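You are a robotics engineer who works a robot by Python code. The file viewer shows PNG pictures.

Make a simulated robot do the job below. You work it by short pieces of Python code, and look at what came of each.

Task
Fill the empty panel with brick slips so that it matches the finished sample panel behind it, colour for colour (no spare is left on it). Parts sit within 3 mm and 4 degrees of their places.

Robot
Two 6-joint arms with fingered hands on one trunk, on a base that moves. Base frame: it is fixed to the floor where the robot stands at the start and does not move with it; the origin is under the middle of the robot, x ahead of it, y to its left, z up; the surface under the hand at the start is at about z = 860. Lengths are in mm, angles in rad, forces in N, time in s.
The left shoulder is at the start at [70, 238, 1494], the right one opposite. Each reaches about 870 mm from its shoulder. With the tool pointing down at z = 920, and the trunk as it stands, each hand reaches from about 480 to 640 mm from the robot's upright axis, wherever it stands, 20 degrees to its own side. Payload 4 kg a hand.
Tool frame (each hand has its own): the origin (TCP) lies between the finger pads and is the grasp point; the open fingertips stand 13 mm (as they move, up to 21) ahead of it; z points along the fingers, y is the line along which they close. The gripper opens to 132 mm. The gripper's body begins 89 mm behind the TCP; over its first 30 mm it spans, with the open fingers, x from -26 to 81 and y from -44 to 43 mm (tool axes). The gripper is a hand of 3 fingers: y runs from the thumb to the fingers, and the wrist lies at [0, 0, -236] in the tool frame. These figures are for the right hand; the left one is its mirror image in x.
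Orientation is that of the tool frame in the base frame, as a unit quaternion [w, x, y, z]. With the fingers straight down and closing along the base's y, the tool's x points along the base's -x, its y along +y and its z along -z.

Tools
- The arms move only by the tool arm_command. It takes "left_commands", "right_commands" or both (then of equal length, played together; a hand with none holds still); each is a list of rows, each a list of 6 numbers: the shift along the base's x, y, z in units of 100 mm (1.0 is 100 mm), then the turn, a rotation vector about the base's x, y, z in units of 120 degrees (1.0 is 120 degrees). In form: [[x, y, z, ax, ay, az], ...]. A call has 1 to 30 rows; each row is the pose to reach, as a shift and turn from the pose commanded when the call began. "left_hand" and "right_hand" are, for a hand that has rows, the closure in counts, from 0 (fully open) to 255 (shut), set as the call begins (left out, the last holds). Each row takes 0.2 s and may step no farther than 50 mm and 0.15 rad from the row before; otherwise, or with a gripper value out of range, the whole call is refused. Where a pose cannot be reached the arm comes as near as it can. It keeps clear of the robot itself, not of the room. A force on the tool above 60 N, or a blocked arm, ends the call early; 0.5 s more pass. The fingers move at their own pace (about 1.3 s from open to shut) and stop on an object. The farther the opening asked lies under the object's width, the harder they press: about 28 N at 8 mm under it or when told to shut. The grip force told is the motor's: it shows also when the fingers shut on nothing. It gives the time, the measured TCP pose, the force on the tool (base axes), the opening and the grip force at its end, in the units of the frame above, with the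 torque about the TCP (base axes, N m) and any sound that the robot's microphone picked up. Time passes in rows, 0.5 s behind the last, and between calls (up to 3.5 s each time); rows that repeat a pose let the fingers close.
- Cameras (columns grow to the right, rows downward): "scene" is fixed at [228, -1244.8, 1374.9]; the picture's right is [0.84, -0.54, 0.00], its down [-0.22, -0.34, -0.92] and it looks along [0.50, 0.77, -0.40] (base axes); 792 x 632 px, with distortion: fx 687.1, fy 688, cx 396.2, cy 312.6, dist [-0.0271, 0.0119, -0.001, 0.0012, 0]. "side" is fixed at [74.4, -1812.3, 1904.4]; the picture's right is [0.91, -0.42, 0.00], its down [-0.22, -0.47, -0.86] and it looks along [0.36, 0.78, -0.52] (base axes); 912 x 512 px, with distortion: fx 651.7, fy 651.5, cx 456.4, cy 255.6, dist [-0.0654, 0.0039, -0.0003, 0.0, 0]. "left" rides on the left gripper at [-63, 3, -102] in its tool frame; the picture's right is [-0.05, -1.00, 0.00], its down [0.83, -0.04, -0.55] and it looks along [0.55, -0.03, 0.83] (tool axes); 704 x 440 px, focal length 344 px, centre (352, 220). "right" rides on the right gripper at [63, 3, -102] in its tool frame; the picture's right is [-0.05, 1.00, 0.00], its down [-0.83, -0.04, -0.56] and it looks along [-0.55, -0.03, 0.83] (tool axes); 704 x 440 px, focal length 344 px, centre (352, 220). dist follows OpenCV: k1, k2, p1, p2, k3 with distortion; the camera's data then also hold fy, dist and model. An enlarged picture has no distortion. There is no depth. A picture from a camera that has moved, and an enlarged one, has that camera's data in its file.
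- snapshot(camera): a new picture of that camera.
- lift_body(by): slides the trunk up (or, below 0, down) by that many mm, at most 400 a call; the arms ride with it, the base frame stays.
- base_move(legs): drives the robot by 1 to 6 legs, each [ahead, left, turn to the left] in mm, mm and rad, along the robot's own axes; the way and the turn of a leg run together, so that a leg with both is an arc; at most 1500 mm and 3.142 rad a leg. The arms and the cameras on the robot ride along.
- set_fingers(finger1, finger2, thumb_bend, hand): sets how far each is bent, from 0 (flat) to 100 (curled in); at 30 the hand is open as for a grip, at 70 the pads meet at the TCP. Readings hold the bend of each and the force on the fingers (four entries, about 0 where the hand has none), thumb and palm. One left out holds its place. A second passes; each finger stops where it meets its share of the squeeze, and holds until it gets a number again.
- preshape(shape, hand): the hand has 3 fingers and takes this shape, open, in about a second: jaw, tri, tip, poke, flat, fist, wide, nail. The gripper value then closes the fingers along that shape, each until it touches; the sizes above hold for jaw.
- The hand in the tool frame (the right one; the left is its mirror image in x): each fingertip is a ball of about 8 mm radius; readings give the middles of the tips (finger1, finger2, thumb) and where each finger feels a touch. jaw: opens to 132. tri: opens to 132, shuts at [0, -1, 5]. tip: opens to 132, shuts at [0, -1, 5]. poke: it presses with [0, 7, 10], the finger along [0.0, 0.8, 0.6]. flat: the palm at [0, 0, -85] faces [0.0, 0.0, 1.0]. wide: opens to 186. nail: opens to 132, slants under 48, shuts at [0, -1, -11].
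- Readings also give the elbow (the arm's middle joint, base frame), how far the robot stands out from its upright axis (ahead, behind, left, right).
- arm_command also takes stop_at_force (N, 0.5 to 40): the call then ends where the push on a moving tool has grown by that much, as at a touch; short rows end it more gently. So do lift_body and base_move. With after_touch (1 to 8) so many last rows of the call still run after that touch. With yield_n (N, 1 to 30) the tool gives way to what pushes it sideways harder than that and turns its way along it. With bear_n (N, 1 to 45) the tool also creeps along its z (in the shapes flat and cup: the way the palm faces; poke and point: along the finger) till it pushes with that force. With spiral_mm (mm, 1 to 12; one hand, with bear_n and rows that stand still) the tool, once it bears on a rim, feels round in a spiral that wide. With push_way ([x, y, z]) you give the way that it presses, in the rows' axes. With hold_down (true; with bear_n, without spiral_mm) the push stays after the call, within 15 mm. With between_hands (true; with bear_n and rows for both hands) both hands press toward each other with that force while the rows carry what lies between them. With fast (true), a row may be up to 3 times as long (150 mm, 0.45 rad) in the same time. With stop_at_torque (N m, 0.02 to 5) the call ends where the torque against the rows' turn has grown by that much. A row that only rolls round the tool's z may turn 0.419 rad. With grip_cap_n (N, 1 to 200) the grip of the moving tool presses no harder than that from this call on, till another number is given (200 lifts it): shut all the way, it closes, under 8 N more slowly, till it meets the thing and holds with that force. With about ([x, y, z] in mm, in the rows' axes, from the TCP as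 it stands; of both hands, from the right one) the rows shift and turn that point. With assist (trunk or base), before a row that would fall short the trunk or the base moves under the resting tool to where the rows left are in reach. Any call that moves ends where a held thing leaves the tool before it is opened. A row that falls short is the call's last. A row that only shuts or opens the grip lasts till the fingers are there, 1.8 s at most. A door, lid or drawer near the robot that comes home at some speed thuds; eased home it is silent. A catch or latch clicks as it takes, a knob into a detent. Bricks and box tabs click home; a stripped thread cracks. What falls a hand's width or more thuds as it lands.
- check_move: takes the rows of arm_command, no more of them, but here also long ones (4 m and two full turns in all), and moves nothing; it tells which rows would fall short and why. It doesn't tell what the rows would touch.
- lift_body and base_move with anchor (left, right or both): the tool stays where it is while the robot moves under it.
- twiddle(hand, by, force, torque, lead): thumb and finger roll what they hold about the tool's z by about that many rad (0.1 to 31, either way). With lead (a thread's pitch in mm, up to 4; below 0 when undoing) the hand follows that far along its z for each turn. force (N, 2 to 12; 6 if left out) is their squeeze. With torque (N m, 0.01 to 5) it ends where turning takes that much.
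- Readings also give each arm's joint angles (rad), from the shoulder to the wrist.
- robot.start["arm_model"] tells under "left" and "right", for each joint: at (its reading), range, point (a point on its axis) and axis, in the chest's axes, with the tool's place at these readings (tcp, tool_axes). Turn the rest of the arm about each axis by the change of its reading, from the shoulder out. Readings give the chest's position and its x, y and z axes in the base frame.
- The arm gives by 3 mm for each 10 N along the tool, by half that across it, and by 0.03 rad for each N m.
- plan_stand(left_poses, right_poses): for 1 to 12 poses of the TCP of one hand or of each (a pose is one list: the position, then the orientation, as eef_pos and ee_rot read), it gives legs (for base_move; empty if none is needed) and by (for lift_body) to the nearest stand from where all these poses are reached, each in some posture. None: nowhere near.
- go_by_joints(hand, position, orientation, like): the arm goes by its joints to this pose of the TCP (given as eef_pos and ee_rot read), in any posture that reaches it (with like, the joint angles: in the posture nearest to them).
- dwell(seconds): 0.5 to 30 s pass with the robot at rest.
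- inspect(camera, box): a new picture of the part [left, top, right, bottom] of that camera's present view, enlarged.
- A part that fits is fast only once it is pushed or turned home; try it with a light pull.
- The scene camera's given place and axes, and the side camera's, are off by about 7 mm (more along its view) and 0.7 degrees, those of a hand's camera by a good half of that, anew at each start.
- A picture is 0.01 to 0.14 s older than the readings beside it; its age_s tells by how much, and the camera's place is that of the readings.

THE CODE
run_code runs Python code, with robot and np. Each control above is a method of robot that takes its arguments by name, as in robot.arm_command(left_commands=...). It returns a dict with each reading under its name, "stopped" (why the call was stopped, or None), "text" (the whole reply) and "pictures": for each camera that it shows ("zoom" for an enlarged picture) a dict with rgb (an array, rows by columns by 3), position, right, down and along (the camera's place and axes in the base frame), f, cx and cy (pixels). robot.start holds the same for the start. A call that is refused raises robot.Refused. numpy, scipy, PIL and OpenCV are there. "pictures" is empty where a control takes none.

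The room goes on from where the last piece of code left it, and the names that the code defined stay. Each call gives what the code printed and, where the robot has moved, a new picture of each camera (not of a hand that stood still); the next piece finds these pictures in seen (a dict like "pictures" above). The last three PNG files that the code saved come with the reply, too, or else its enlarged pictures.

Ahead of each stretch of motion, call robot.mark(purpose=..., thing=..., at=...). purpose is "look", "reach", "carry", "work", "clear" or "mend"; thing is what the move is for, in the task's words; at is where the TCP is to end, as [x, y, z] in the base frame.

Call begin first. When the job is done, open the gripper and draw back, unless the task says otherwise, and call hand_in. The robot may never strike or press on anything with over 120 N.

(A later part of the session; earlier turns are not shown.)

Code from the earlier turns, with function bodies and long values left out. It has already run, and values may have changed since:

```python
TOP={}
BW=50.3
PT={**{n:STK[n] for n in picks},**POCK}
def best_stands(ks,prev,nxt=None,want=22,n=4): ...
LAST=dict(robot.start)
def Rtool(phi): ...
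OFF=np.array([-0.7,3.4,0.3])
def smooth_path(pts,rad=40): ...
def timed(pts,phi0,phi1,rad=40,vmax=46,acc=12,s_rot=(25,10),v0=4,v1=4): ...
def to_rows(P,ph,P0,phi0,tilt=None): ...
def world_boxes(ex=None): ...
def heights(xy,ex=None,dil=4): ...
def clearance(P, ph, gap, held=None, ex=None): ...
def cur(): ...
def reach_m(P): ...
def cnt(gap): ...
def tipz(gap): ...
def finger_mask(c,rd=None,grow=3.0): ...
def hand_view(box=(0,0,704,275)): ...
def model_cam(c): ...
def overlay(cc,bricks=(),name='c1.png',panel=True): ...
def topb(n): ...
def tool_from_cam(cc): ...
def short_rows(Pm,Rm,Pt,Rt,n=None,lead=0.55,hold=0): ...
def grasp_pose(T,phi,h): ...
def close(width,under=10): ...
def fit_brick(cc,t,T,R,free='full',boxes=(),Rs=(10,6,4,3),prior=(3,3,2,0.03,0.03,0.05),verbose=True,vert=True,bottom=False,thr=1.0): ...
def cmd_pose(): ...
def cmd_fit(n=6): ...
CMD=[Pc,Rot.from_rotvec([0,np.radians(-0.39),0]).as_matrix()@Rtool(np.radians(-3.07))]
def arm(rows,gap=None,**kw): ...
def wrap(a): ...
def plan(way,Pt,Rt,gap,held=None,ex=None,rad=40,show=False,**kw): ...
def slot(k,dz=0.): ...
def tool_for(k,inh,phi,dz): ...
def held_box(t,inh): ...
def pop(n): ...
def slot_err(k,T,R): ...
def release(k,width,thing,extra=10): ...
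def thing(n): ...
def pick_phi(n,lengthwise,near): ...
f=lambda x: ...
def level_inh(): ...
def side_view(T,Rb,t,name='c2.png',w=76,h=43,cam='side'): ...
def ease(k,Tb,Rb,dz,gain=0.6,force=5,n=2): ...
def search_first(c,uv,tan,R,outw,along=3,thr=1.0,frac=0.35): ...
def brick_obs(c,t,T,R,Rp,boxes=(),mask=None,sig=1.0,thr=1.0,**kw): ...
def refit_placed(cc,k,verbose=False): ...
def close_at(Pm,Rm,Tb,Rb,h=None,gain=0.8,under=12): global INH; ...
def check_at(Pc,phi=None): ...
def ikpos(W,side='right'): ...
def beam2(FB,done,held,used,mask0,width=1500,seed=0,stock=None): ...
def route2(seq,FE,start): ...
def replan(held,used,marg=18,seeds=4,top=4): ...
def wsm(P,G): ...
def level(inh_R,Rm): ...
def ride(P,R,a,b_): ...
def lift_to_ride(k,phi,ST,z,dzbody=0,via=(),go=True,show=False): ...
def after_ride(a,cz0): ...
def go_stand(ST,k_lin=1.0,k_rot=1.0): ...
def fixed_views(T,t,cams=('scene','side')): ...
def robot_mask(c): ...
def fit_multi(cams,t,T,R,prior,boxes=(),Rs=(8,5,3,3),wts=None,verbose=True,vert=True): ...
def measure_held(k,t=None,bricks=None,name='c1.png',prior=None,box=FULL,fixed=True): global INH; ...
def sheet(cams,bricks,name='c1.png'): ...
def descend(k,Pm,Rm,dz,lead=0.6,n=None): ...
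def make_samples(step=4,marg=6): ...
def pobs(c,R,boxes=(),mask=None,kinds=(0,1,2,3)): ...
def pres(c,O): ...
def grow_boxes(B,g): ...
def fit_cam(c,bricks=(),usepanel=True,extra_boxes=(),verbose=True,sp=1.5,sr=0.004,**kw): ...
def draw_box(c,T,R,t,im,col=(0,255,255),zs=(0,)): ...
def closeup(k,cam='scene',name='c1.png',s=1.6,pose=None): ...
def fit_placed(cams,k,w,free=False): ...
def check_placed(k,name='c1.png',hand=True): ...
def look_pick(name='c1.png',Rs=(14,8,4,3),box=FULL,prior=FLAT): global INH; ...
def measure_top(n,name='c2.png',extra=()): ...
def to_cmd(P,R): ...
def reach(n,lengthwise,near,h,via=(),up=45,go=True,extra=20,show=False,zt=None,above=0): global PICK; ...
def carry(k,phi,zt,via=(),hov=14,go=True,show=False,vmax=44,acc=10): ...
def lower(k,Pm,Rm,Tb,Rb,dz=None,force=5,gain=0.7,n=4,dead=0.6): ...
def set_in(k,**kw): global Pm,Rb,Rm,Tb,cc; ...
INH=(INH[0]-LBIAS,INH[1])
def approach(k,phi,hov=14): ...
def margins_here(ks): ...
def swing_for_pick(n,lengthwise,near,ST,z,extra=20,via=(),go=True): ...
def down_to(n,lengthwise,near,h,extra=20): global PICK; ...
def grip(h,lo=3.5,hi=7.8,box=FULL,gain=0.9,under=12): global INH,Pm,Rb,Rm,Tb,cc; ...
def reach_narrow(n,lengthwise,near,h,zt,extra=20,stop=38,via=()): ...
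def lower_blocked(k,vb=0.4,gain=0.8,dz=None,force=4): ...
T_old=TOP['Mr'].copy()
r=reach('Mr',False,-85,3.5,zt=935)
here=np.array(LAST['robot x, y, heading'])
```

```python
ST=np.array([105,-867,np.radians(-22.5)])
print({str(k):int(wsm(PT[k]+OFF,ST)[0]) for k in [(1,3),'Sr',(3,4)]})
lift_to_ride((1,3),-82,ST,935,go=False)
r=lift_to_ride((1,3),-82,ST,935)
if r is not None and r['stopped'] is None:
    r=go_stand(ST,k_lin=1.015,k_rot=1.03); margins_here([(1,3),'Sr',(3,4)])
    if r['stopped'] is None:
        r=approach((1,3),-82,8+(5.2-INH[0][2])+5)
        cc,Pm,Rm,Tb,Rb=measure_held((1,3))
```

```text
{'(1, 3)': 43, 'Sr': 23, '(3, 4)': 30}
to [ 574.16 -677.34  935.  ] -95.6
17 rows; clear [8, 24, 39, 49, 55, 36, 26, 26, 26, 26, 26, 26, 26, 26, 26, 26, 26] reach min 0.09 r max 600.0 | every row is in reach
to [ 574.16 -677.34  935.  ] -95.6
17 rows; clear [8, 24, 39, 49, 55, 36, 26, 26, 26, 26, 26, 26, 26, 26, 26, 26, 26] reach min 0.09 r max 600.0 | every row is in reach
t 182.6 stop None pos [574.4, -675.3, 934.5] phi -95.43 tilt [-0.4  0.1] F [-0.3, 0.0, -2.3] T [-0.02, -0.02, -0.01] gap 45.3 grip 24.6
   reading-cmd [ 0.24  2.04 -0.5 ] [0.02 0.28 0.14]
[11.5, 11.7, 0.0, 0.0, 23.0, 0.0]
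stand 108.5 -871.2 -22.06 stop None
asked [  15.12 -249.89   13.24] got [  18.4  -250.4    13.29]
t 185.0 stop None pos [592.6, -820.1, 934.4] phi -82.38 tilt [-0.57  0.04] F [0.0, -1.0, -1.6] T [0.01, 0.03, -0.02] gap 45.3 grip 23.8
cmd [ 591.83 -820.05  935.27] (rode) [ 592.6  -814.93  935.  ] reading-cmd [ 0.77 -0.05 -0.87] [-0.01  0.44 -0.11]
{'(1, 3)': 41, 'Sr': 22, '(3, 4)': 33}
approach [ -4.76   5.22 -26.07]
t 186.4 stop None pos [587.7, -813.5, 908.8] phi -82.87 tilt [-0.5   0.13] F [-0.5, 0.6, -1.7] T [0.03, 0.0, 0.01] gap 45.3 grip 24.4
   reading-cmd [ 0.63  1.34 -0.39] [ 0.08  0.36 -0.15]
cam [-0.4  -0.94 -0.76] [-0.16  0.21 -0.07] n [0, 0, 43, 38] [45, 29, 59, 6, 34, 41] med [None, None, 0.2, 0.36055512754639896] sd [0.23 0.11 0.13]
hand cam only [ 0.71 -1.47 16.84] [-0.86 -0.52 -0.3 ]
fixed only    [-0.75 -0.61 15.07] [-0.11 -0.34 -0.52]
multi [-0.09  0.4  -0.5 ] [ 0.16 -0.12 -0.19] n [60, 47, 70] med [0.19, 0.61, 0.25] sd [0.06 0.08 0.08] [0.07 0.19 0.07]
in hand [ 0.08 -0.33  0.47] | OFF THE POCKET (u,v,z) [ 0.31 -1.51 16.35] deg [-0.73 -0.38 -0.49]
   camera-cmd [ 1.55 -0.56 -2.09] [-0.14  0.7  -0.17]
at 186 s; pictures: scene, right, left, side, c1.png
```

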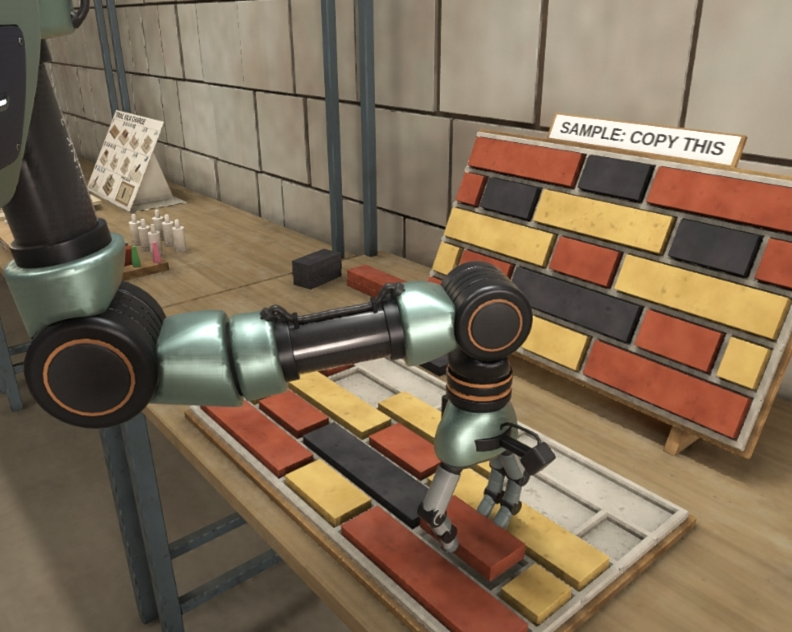

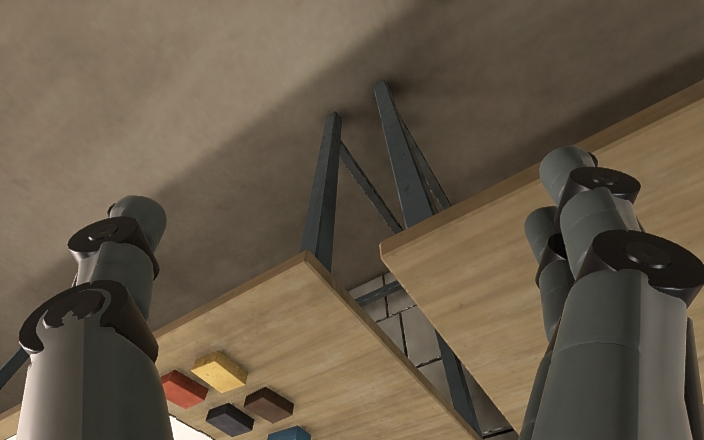

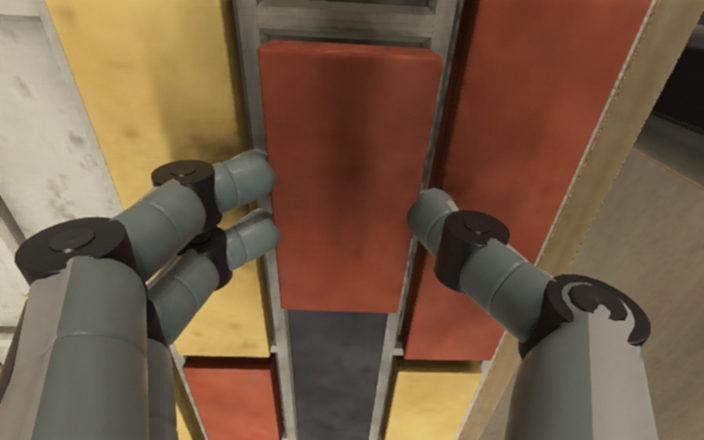

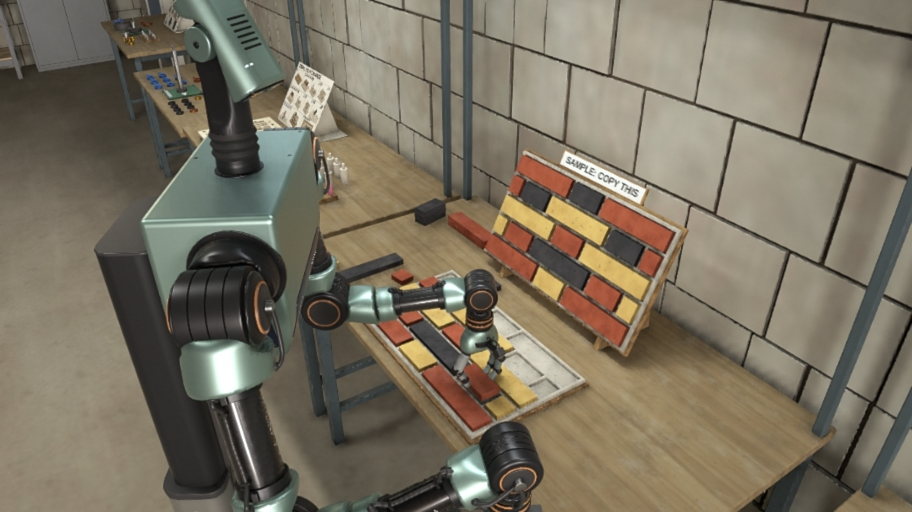

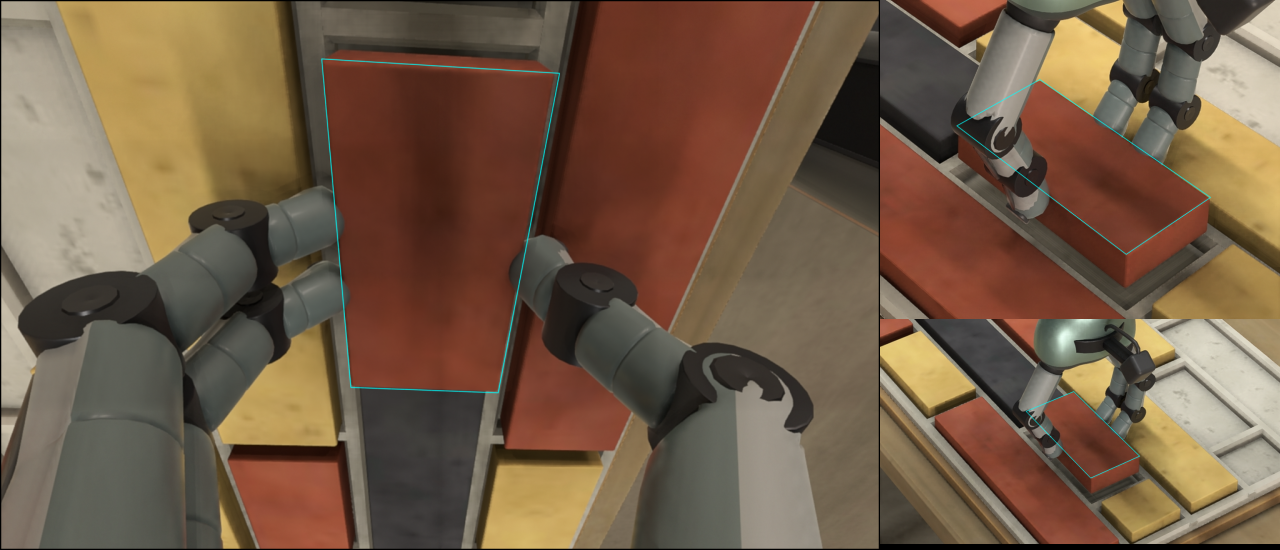

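```python
k=(1,3)
r=lower_blocked(k,dz=12.4,gain=0.8)
cc,Pm,Rm,Tb,Rb=measure_held(k)
```

```text
lower [ 1.48  0.45 -3.95] to dz 12.4
t 187.2 stop None pos [588.4, -813.0, 903.5] phi -82.87 tilt [-0.66  0.12] F [0.4, 0.2, -1.6] T [-0.01, 0.0, 0.02] gap 45.3 grip 24.7
   reading-cmd [-0.15  1.39 -1.75] [ 0.07  0.52 -0.15]
[11.5, 11.7, 0.0, 0.0, 23.1, 0.0]
cam [ 1.71 -1.78 -0.26] [-0.01  0.56  0.09] n [0, 0, 34, 34] [42, 31, 54, 4, 24, 42] med [None, None, 0.37416573867739417, 0.469041575982343] sd [0.29 0.12 0.13]
hand cam only [ 0.38  0.41 11.8 ] [-1.29  0.37 -0.07]
fixed only    [-0.82  0.53 11.51] [ 0.29 -0.66 -0.69]
multi [-0.21  0.66 -0.45] [-0.04 -0.37 -0.05] n [72, 38, 64] med [0.27, 0.36, 0.21] sd [0.04 0.07 0.07] [0.07 0.17 0.06]
in hand [ 1.09 -0.06  1.67] | OFF THE POCKET (u,v,z) [-0.3   0.29 11.35] deg [-0.93  0.28 -0.12]
   camera-cmd [ 1.66 -1.2  -1.95] [ 0.07  1.07 -0.01]
at 187 s; pictures: scene, left, side, c1.png
```

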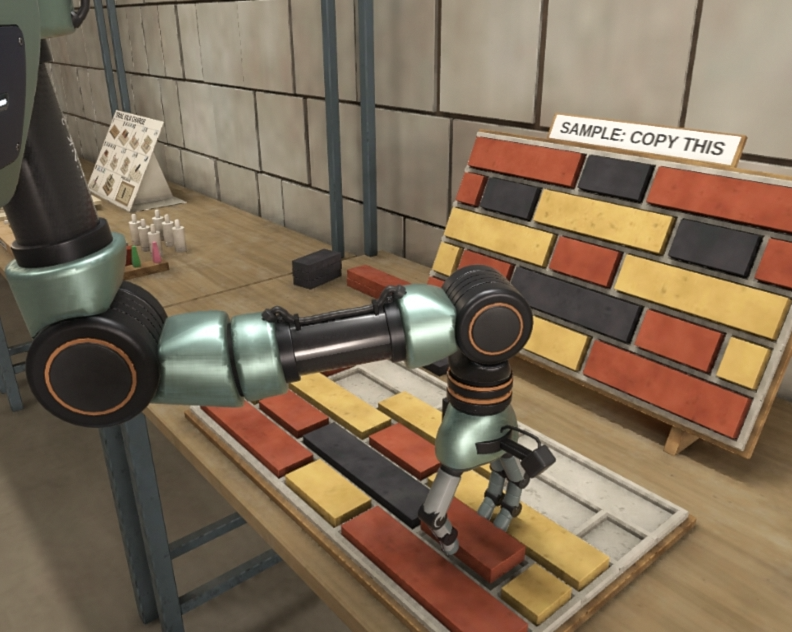

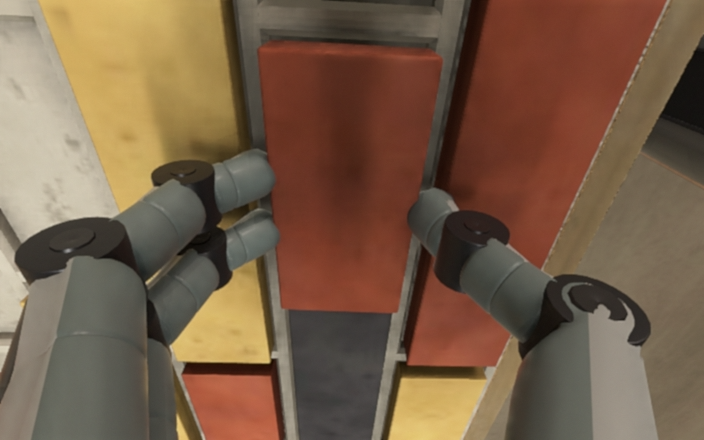

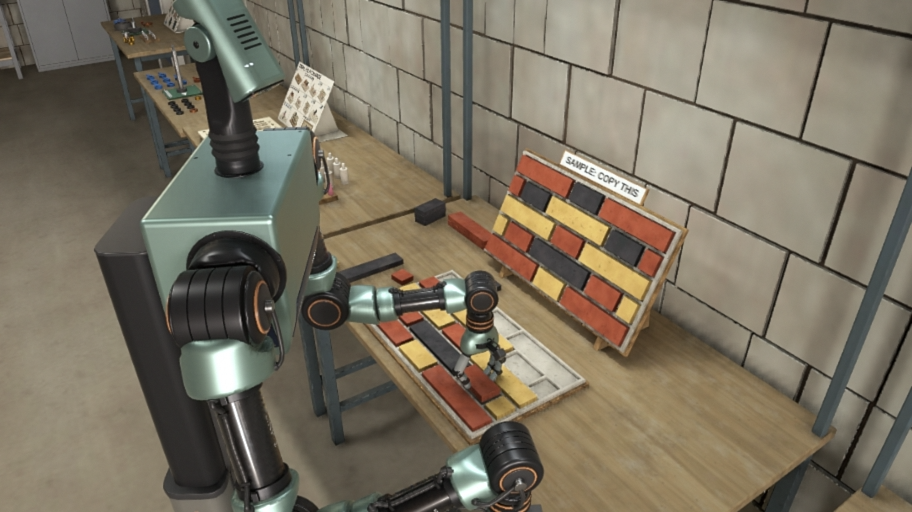

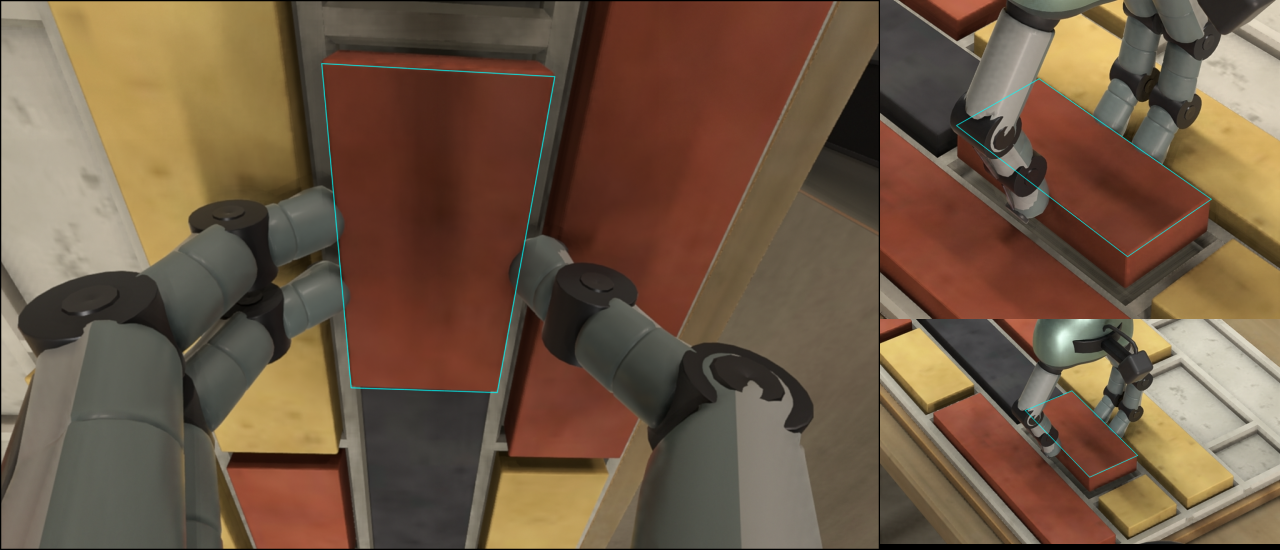

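```python
robot.mark(purpose='clear',thing=thing('Mr'),at=[float(v) for v in CMD[0]+[0,0,1.5]])
r=arm([[0,0,0.015,0,0,0]],BW+8); print(r['left_fingertips'],r['left_finger forces'])
cams=check_placed((1,3)); closeup((1,3),'scene','c2.png',1.4)
```

```text
t 187.9 stop None pos [589.2, -813.6, 906.9] phi -82.87 tilt [-0.5   0.13] F [0.1, -0.1, 0.2] T [0.01, 0.0, -0.02] gap 49.1 grip 0.1
   reading-cmd [0.65 0.79 0.15] [ 0.08  0.36 -0.15]
[[-12.0, 33.1, 4.6], [12.2, 31.9, 4.9], [-0.3, -33.3, 3.8]] [0.0, 0.1, 0.0, 0.0, 0.0, 0.1]
cam [2.17 0.8  1.06] [-0.24  0.05  0.01] n [0, 0, 45, 50] [21, 22, 22, 20, 6] med [None, None, 0.17320508075688773, 0.17320508075688773] sd [0.19 0.11 0.1 ]
PLACED (1, 3) flat fit [-0.37  0.47] 0.48 [(43, 1.59), (37, 0.89), (69, 0.2)] | free fit [-0.99  0.52 -0.21] [ 0.18 -0.54  0.16]
at 188 s; pictures: scene, left, side, c1.png, c2.png
```

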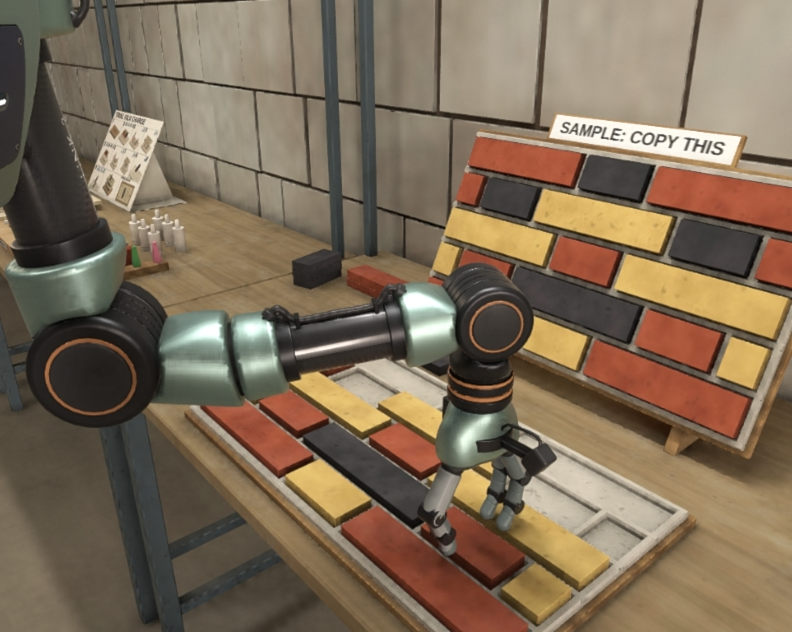

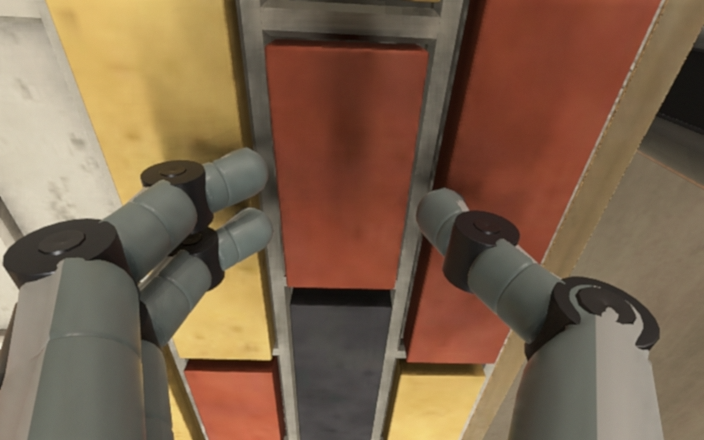

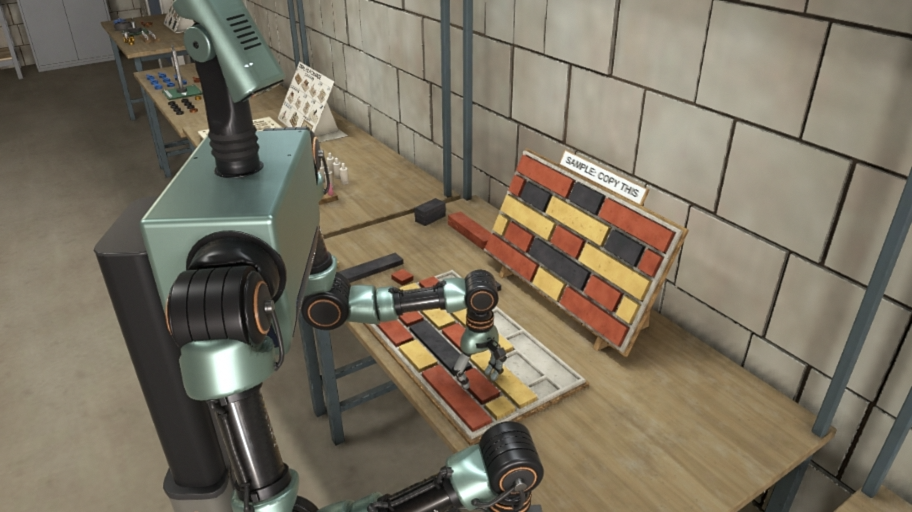

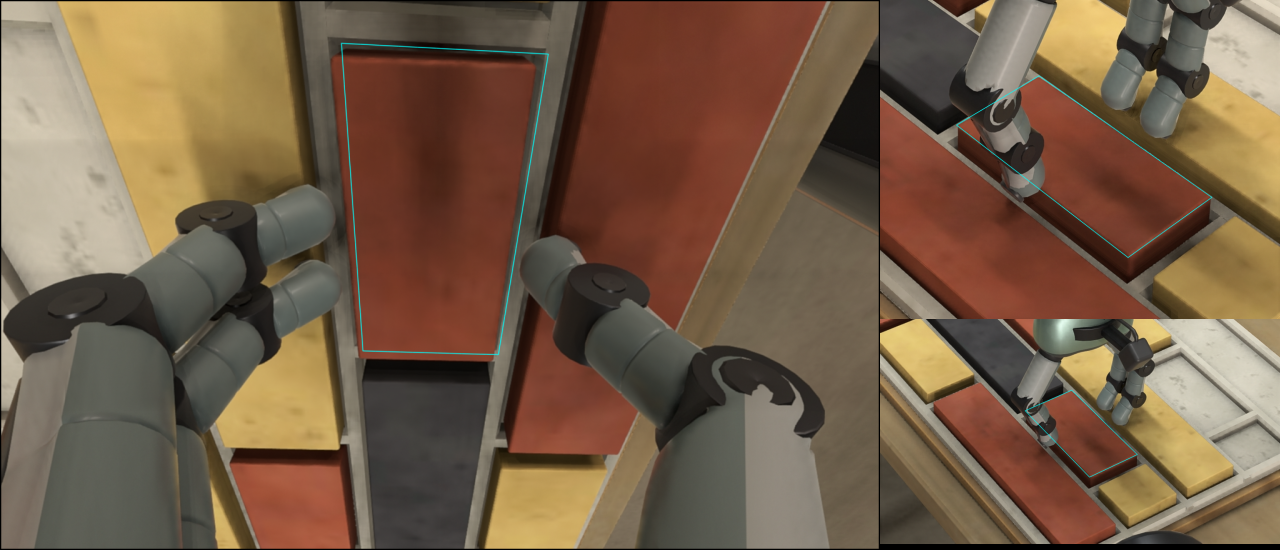

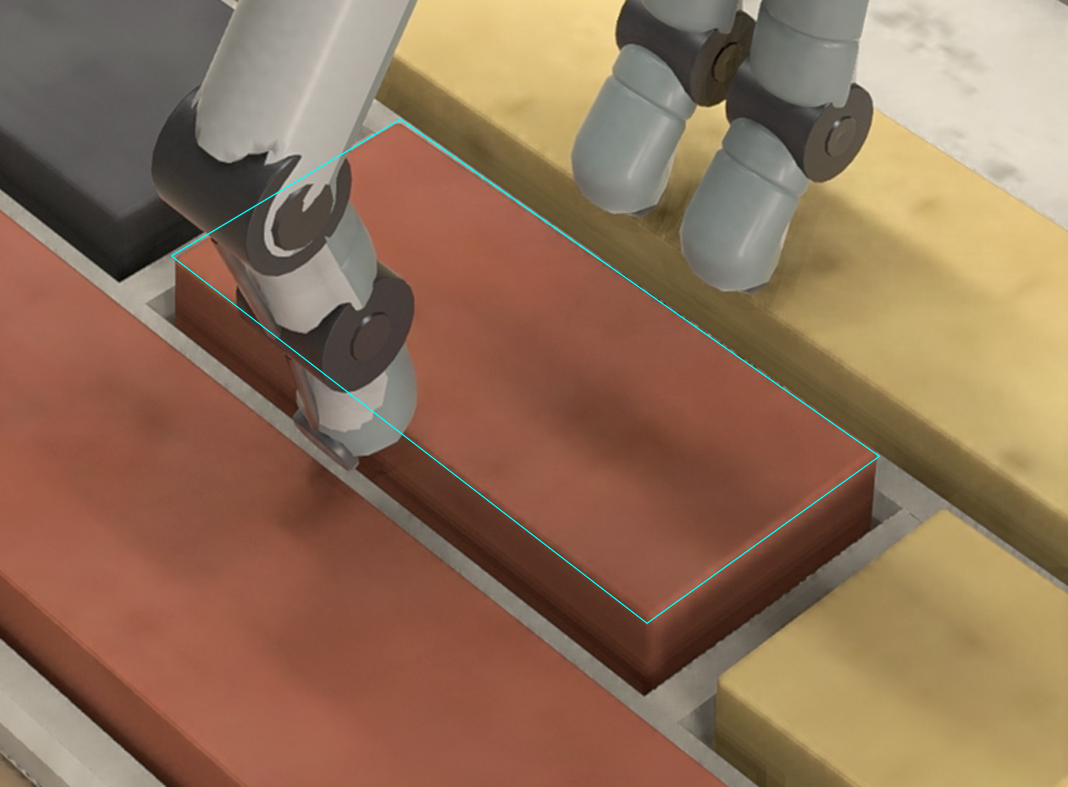

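```python
cams=check_placed((1,3),hand=False,name='c2.png')
r=reach('Sr',True,-72,4.5,zt=935,go=False)
r=reach('Sr',True,-72,4.5,zt=935)
if r is not None and r['stopped'] is None: cc,Pm,Rm,Tb,Rb=look_pick()
```

```text
PLACED (1, 3) flat fit [-0.24  0.42] 0.68 [(39, 0.8), (79, 0.21)] | free fit [0.04 0.28 0.09] [0.28 0.26 0.82]
to [ 603.6  -293.68  879.06] phi -72.1
17 rows; clear [15, 25, 30, 32, 32, 32, 32, 32, 32, 32, 32, 32, 39, 49, 33, 14, 6] reach min 0.06 r max 615.0 | every row is in reach
to [ 603.6  -293.68  879.06] phi -72.1
17 rows; clear [15, 25, 30, 32, 32, 32, 32, 32, 32, 32, 32, 32, 39, 49, 33, 14, 6] reach min 0.06 r max 615.0 | every row is in reach
t 192.5 stop None pos [604.0, -293.5, 880.2] phi -72.27 tilt [-0.36 -0.3 ] F [-0.1, -0.6, 0.0] T [0.0, 0.01, 0.0] gap 63.4 grip 0.1
   reading-cmd [0.4  0.18 1.14] [-0.3   0.36 -0.18]
slip vs model [-3.2  -0.37  0.91] n 76 | in tool [1.66 0.14 0.8 ] yaw -0.64 depth of the pinch 3.5
at 193 s; pictures: scene, left, side, c2.png, c1.png
```

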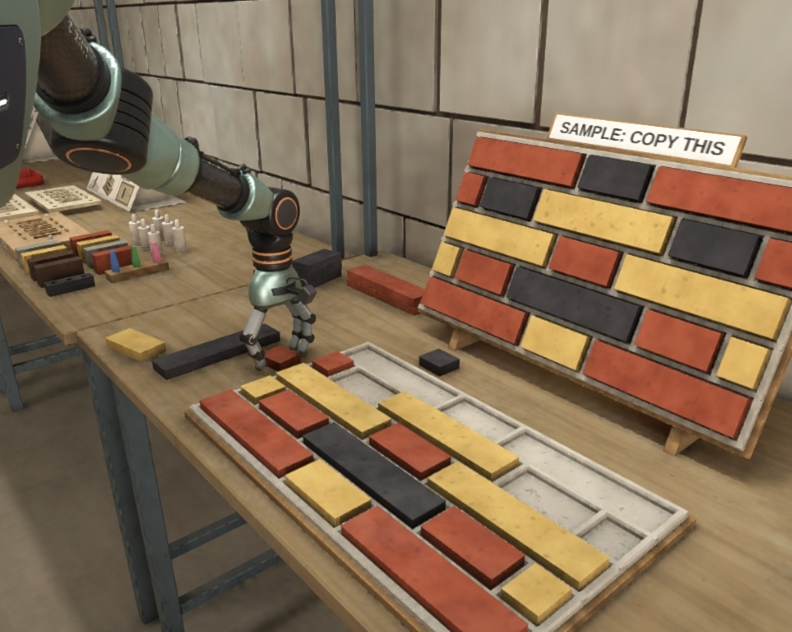

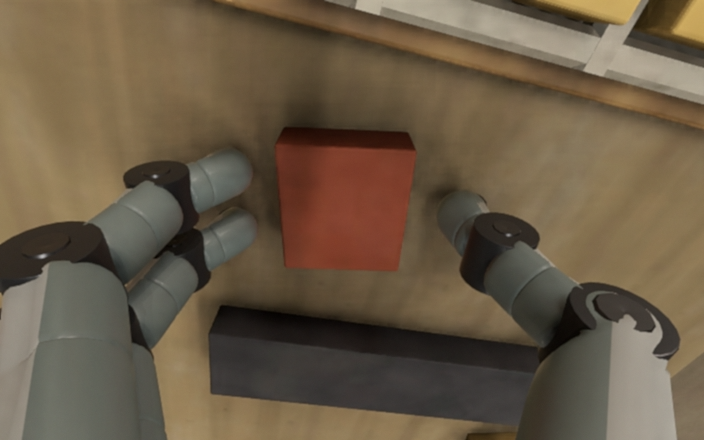

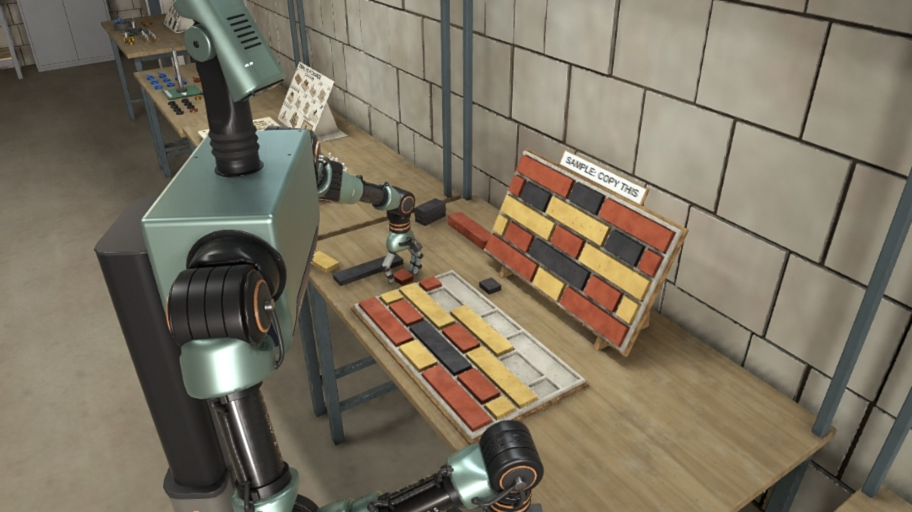

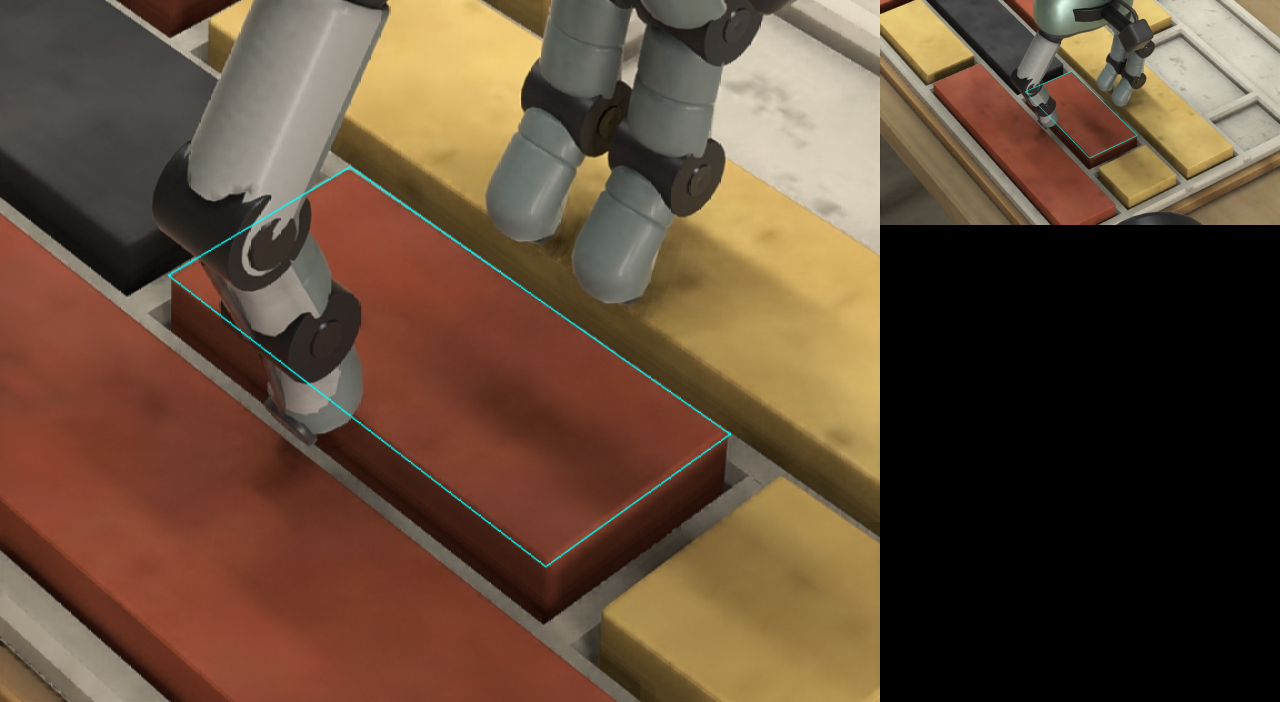

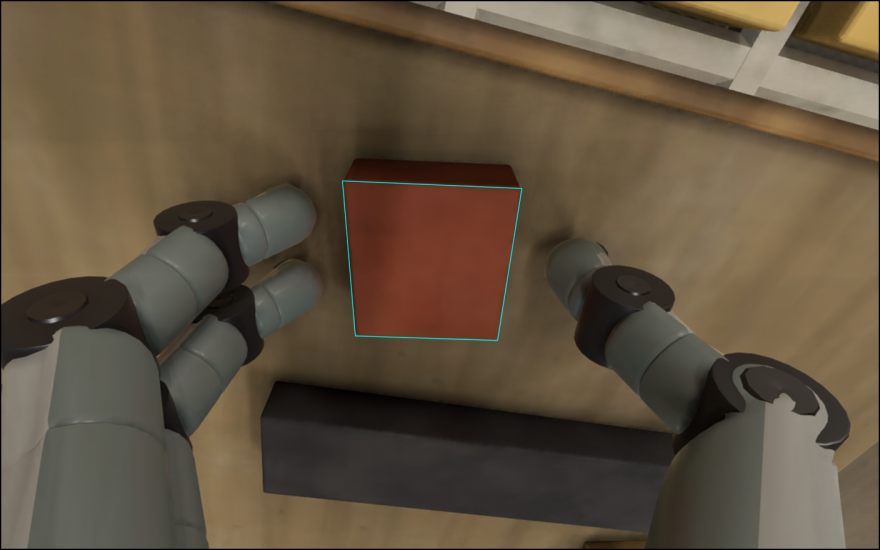

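```python
grip(4.5,lo=3.2)
carry((3,4),8,935,hov=15,go=False)
r=carry((3,4),8,935,hov=15)
if r is not None and r['stopped'] is None: cc,Pm,Rm,Tb,Rb=measure_held((3,4))
```

```text
close, shift [-0.08  1.55 -0.  ] 0.6408738528574709
t 193.6 stop None pos [603.8, -292.6, 879.4] phi -71.52 tilt [-0.39 -0.15] F [-0.6, 0.6, -0.6] T [0.0, 0.02, -0.01] gap 40.4 grip 28.0
   reading-cmd [ 0.28 -0.46  0.34] [-0.15  0.39 -0.06]
[[-12.4, 28.6, 4.7], [11.7, 27.9, 5.1], [0.0, -26.9, 2.4]] [11.6, 11.5, 0.0, 0.1, 23.2, 0.0]
slip vs model [-2.66 -0.26  1.26] n 40 | in tool [ 0.41 -0.28 -0.15] yaw 0.36 depth of the pinch 4.4
to [ 724.4  -882.61  905.85] phi 8.1 tilt [ 0.02 -0.46]
21 rows; clear [8, 24, 40, 30, 26, 27, 27, 27, 27, 27, 27, 27, 27, 27, 27, 28, 36, 32, 26, 14, 8] reach min 0.12 r max 613.0 | every row is in reach
to [ 724.4  -882.61  905.85] phi 8.1 tilt [ 0.02 -0.46]
21 rows; clear [8, 24, 40, 30, 26, 27, 27, 27, 27, 27, 27, 27, 27, 27, 27, 28, 36, 32, 26, 14, 8] reach min 0.12 r max 613.0 | every row is in reach
t 198.7 stop None pos [724.1, -884.4, 903.9] phi 7.8 tilt [ 0.4  -0.78] F [0.5, 1.0, -1.1] T [0.03, -0.03, 0.0] gap 40.3 grip 27.8
   reading-cmd [-0.3  -1.79 -1.95] [-0.32 -0.38 -0.3 ]
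[12.5, 12.5, 0.0, 0.0, 24.9, 0.0]
cam [-0.36 -1.11 -0.49] [-0.04 -0.05  0.05] n [39, 25, 77, 10] [23, 44, 3, 25] med [0.1414213562373095, 0.1414213562373095, 0.33166247903553997, 2.495996794869737] sd [0.2  0.31 0.36]
hand cam only [ 4.8  -0.47 12.88] [-0.05 -0.78 -0.22]
fixed only    [ 4.36  0.34 12.48] [ 0.56 -1.19 -0.36]
multi [0.07 0.05 0.28] [-0.18 -0.48 -0.1 ] n [48, 31, 25] med [0.26, 0.3, 0.45] sd [0.06 0.05 0.05] [0.22 0.15 0.13]
in hand [ 0.46 -0.08 -0.18] | OFF THE POCKET (u,v,z) [ 4.76 -0.4  13.16] deg [ 0.4  -1.02 -0.32]
   camera-cmd [ 0.82 -3.72 -2.58] [-0.42 -0.29 -0.29]
at 199 s; pictures: scene, left, side, c2.png, c1.png
```

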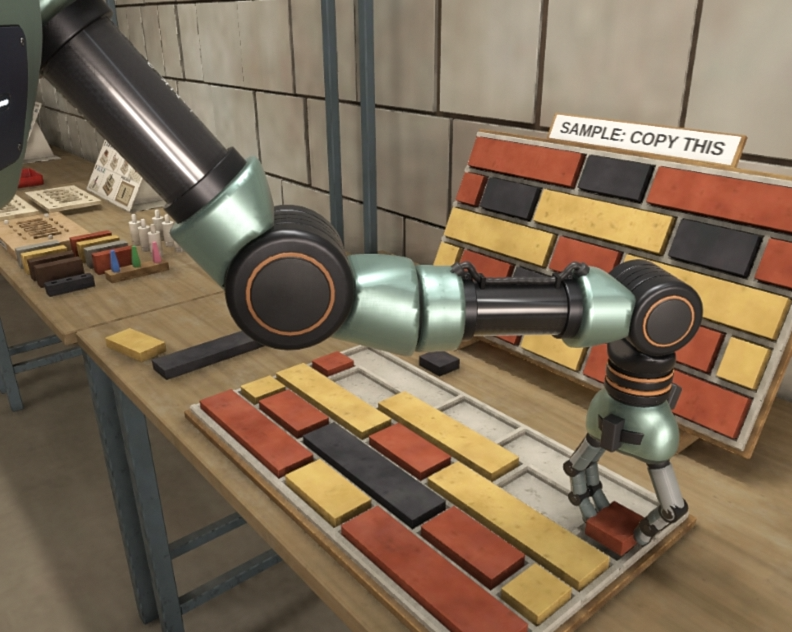

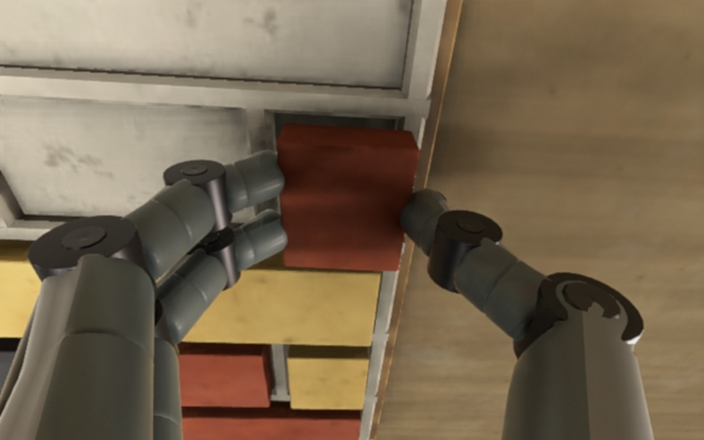

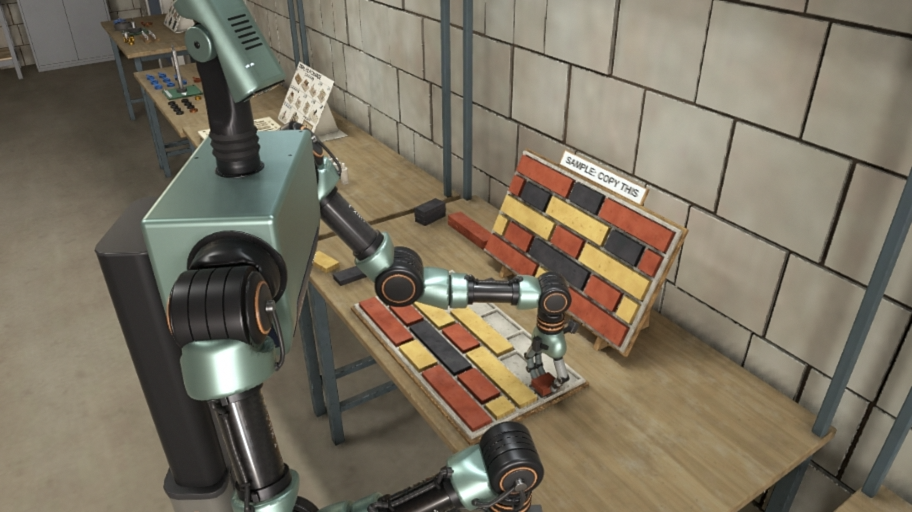

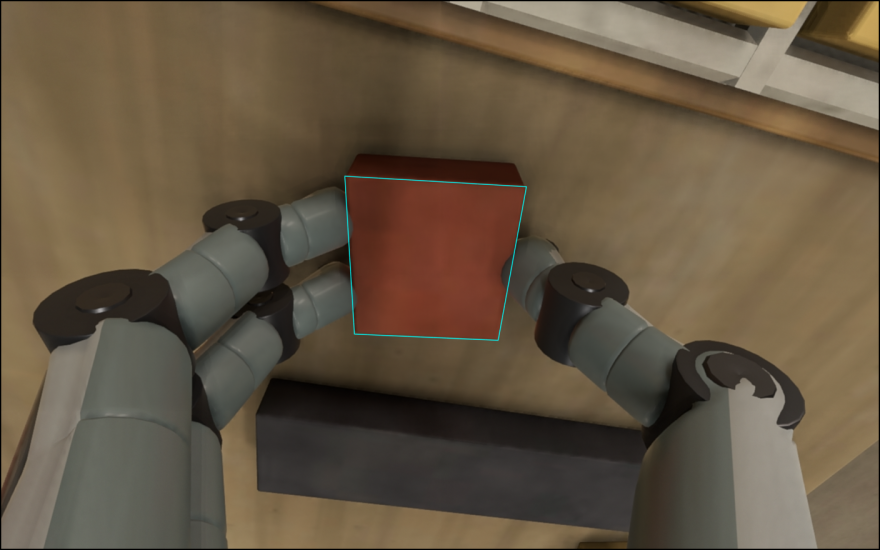

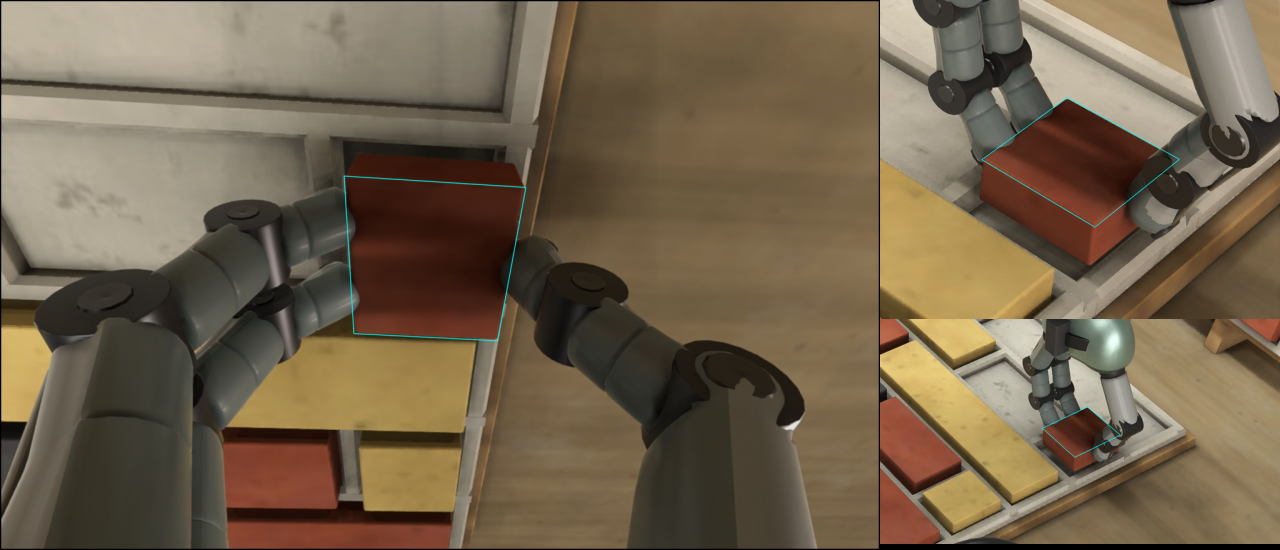

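```python
Tb=Tb+slot((3,4))[1]@np.array([-0.15,0.25,-0.2])
ok=set_in((3,4),n=5,gain=0.88)
```

```text
lower [ -0.42   4.03 -10.48] [0. 0. 0.] to dz 2.5
t 200.2 stop None pos [723.4, -878.0, 893.6] phi 7.8 tilt [ 0.4  -0.78] F [-0.7, 0.3, 0.8] T [0.0, -0.02, 0.01] gap 40.3 grip 27.7
   reading-cmd [-0.58  0.58 -1.77] [-0.32 -0.38 -0.3 ]
[13.3, 12.5, 0.0, 0.0, 24.9, 0.1]
cam [ 0.58 -0.86  0.57] [ 0.02 -0.34 -0.2 ] n [34, 26, 68, 12] [4, 46, 17, 24] med [0.1414213562373095, 0.17320508075688773, 0.4472135954999579, 1.9874606914351791] sd [0.19 0.39 0.46]
hand cam only [-0.33 -0.21  3.93] [ 0.56 -1.02 -0.29]
fixed only    [-0.76  0.75  2.69] [ 0.61 -1.16 -0.18]
multi [-0.06 -0.1  -0.27] [-0.01  0.15  0.03] n [45, 33, 28] med [0.43, 0.45, 0.54] sd [0.06 0.05 0.06] [0.23 0.16 0.12]
in hand [ 0.49 -0.39  0.09] | OFF THE POCKET (u,v,z) [-0.24 -0.28  3.67] deg [ 0.41 -1.01 -0.26]
   camera-cmd [ 0.67 -2.48 -1.33] [-0.31 -0.62 -0.32]
t 201.4 stop None pos [723.6, -878.3, 893.8] phi 7.8 tilt [ 0.4  -0.78] F [0.7, 0.2, -0.4] T [0.0, 0.01, -0.03] gap 54.9 grip 0.2
   reading-cmd [-0.38  0.28 -1.57] [-0.32 -0.38 -0.3 ]
[[-11.9, 34.9, 5.1], [11.6, 34.8, 4.1], [0.7, -36.6, 4.6]] [0.1, 0.0, 0.1, 0.0, 0.0, 0.0]
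cam [ 0.55 -0.64  0.94] [-0.03 -0.4  -0.16] n [37, 21, 70, 10] [4, 45, 13, 22] med [0.1414213562373095, 0.41231056256176607, 0.4, 1.9544820285692064] sd [0.22 0.4  0.48]
PLACED (3, 4) flat fit [0.49 0.48] -0.12 [(78, 1.17), (54, 0.16), (47, 0.25)] | free fit [0.62 0.11 0.23] [ 0.24 -0.05 -0.27]
at 201 s; pictures: scene, left, side, c1.png
```

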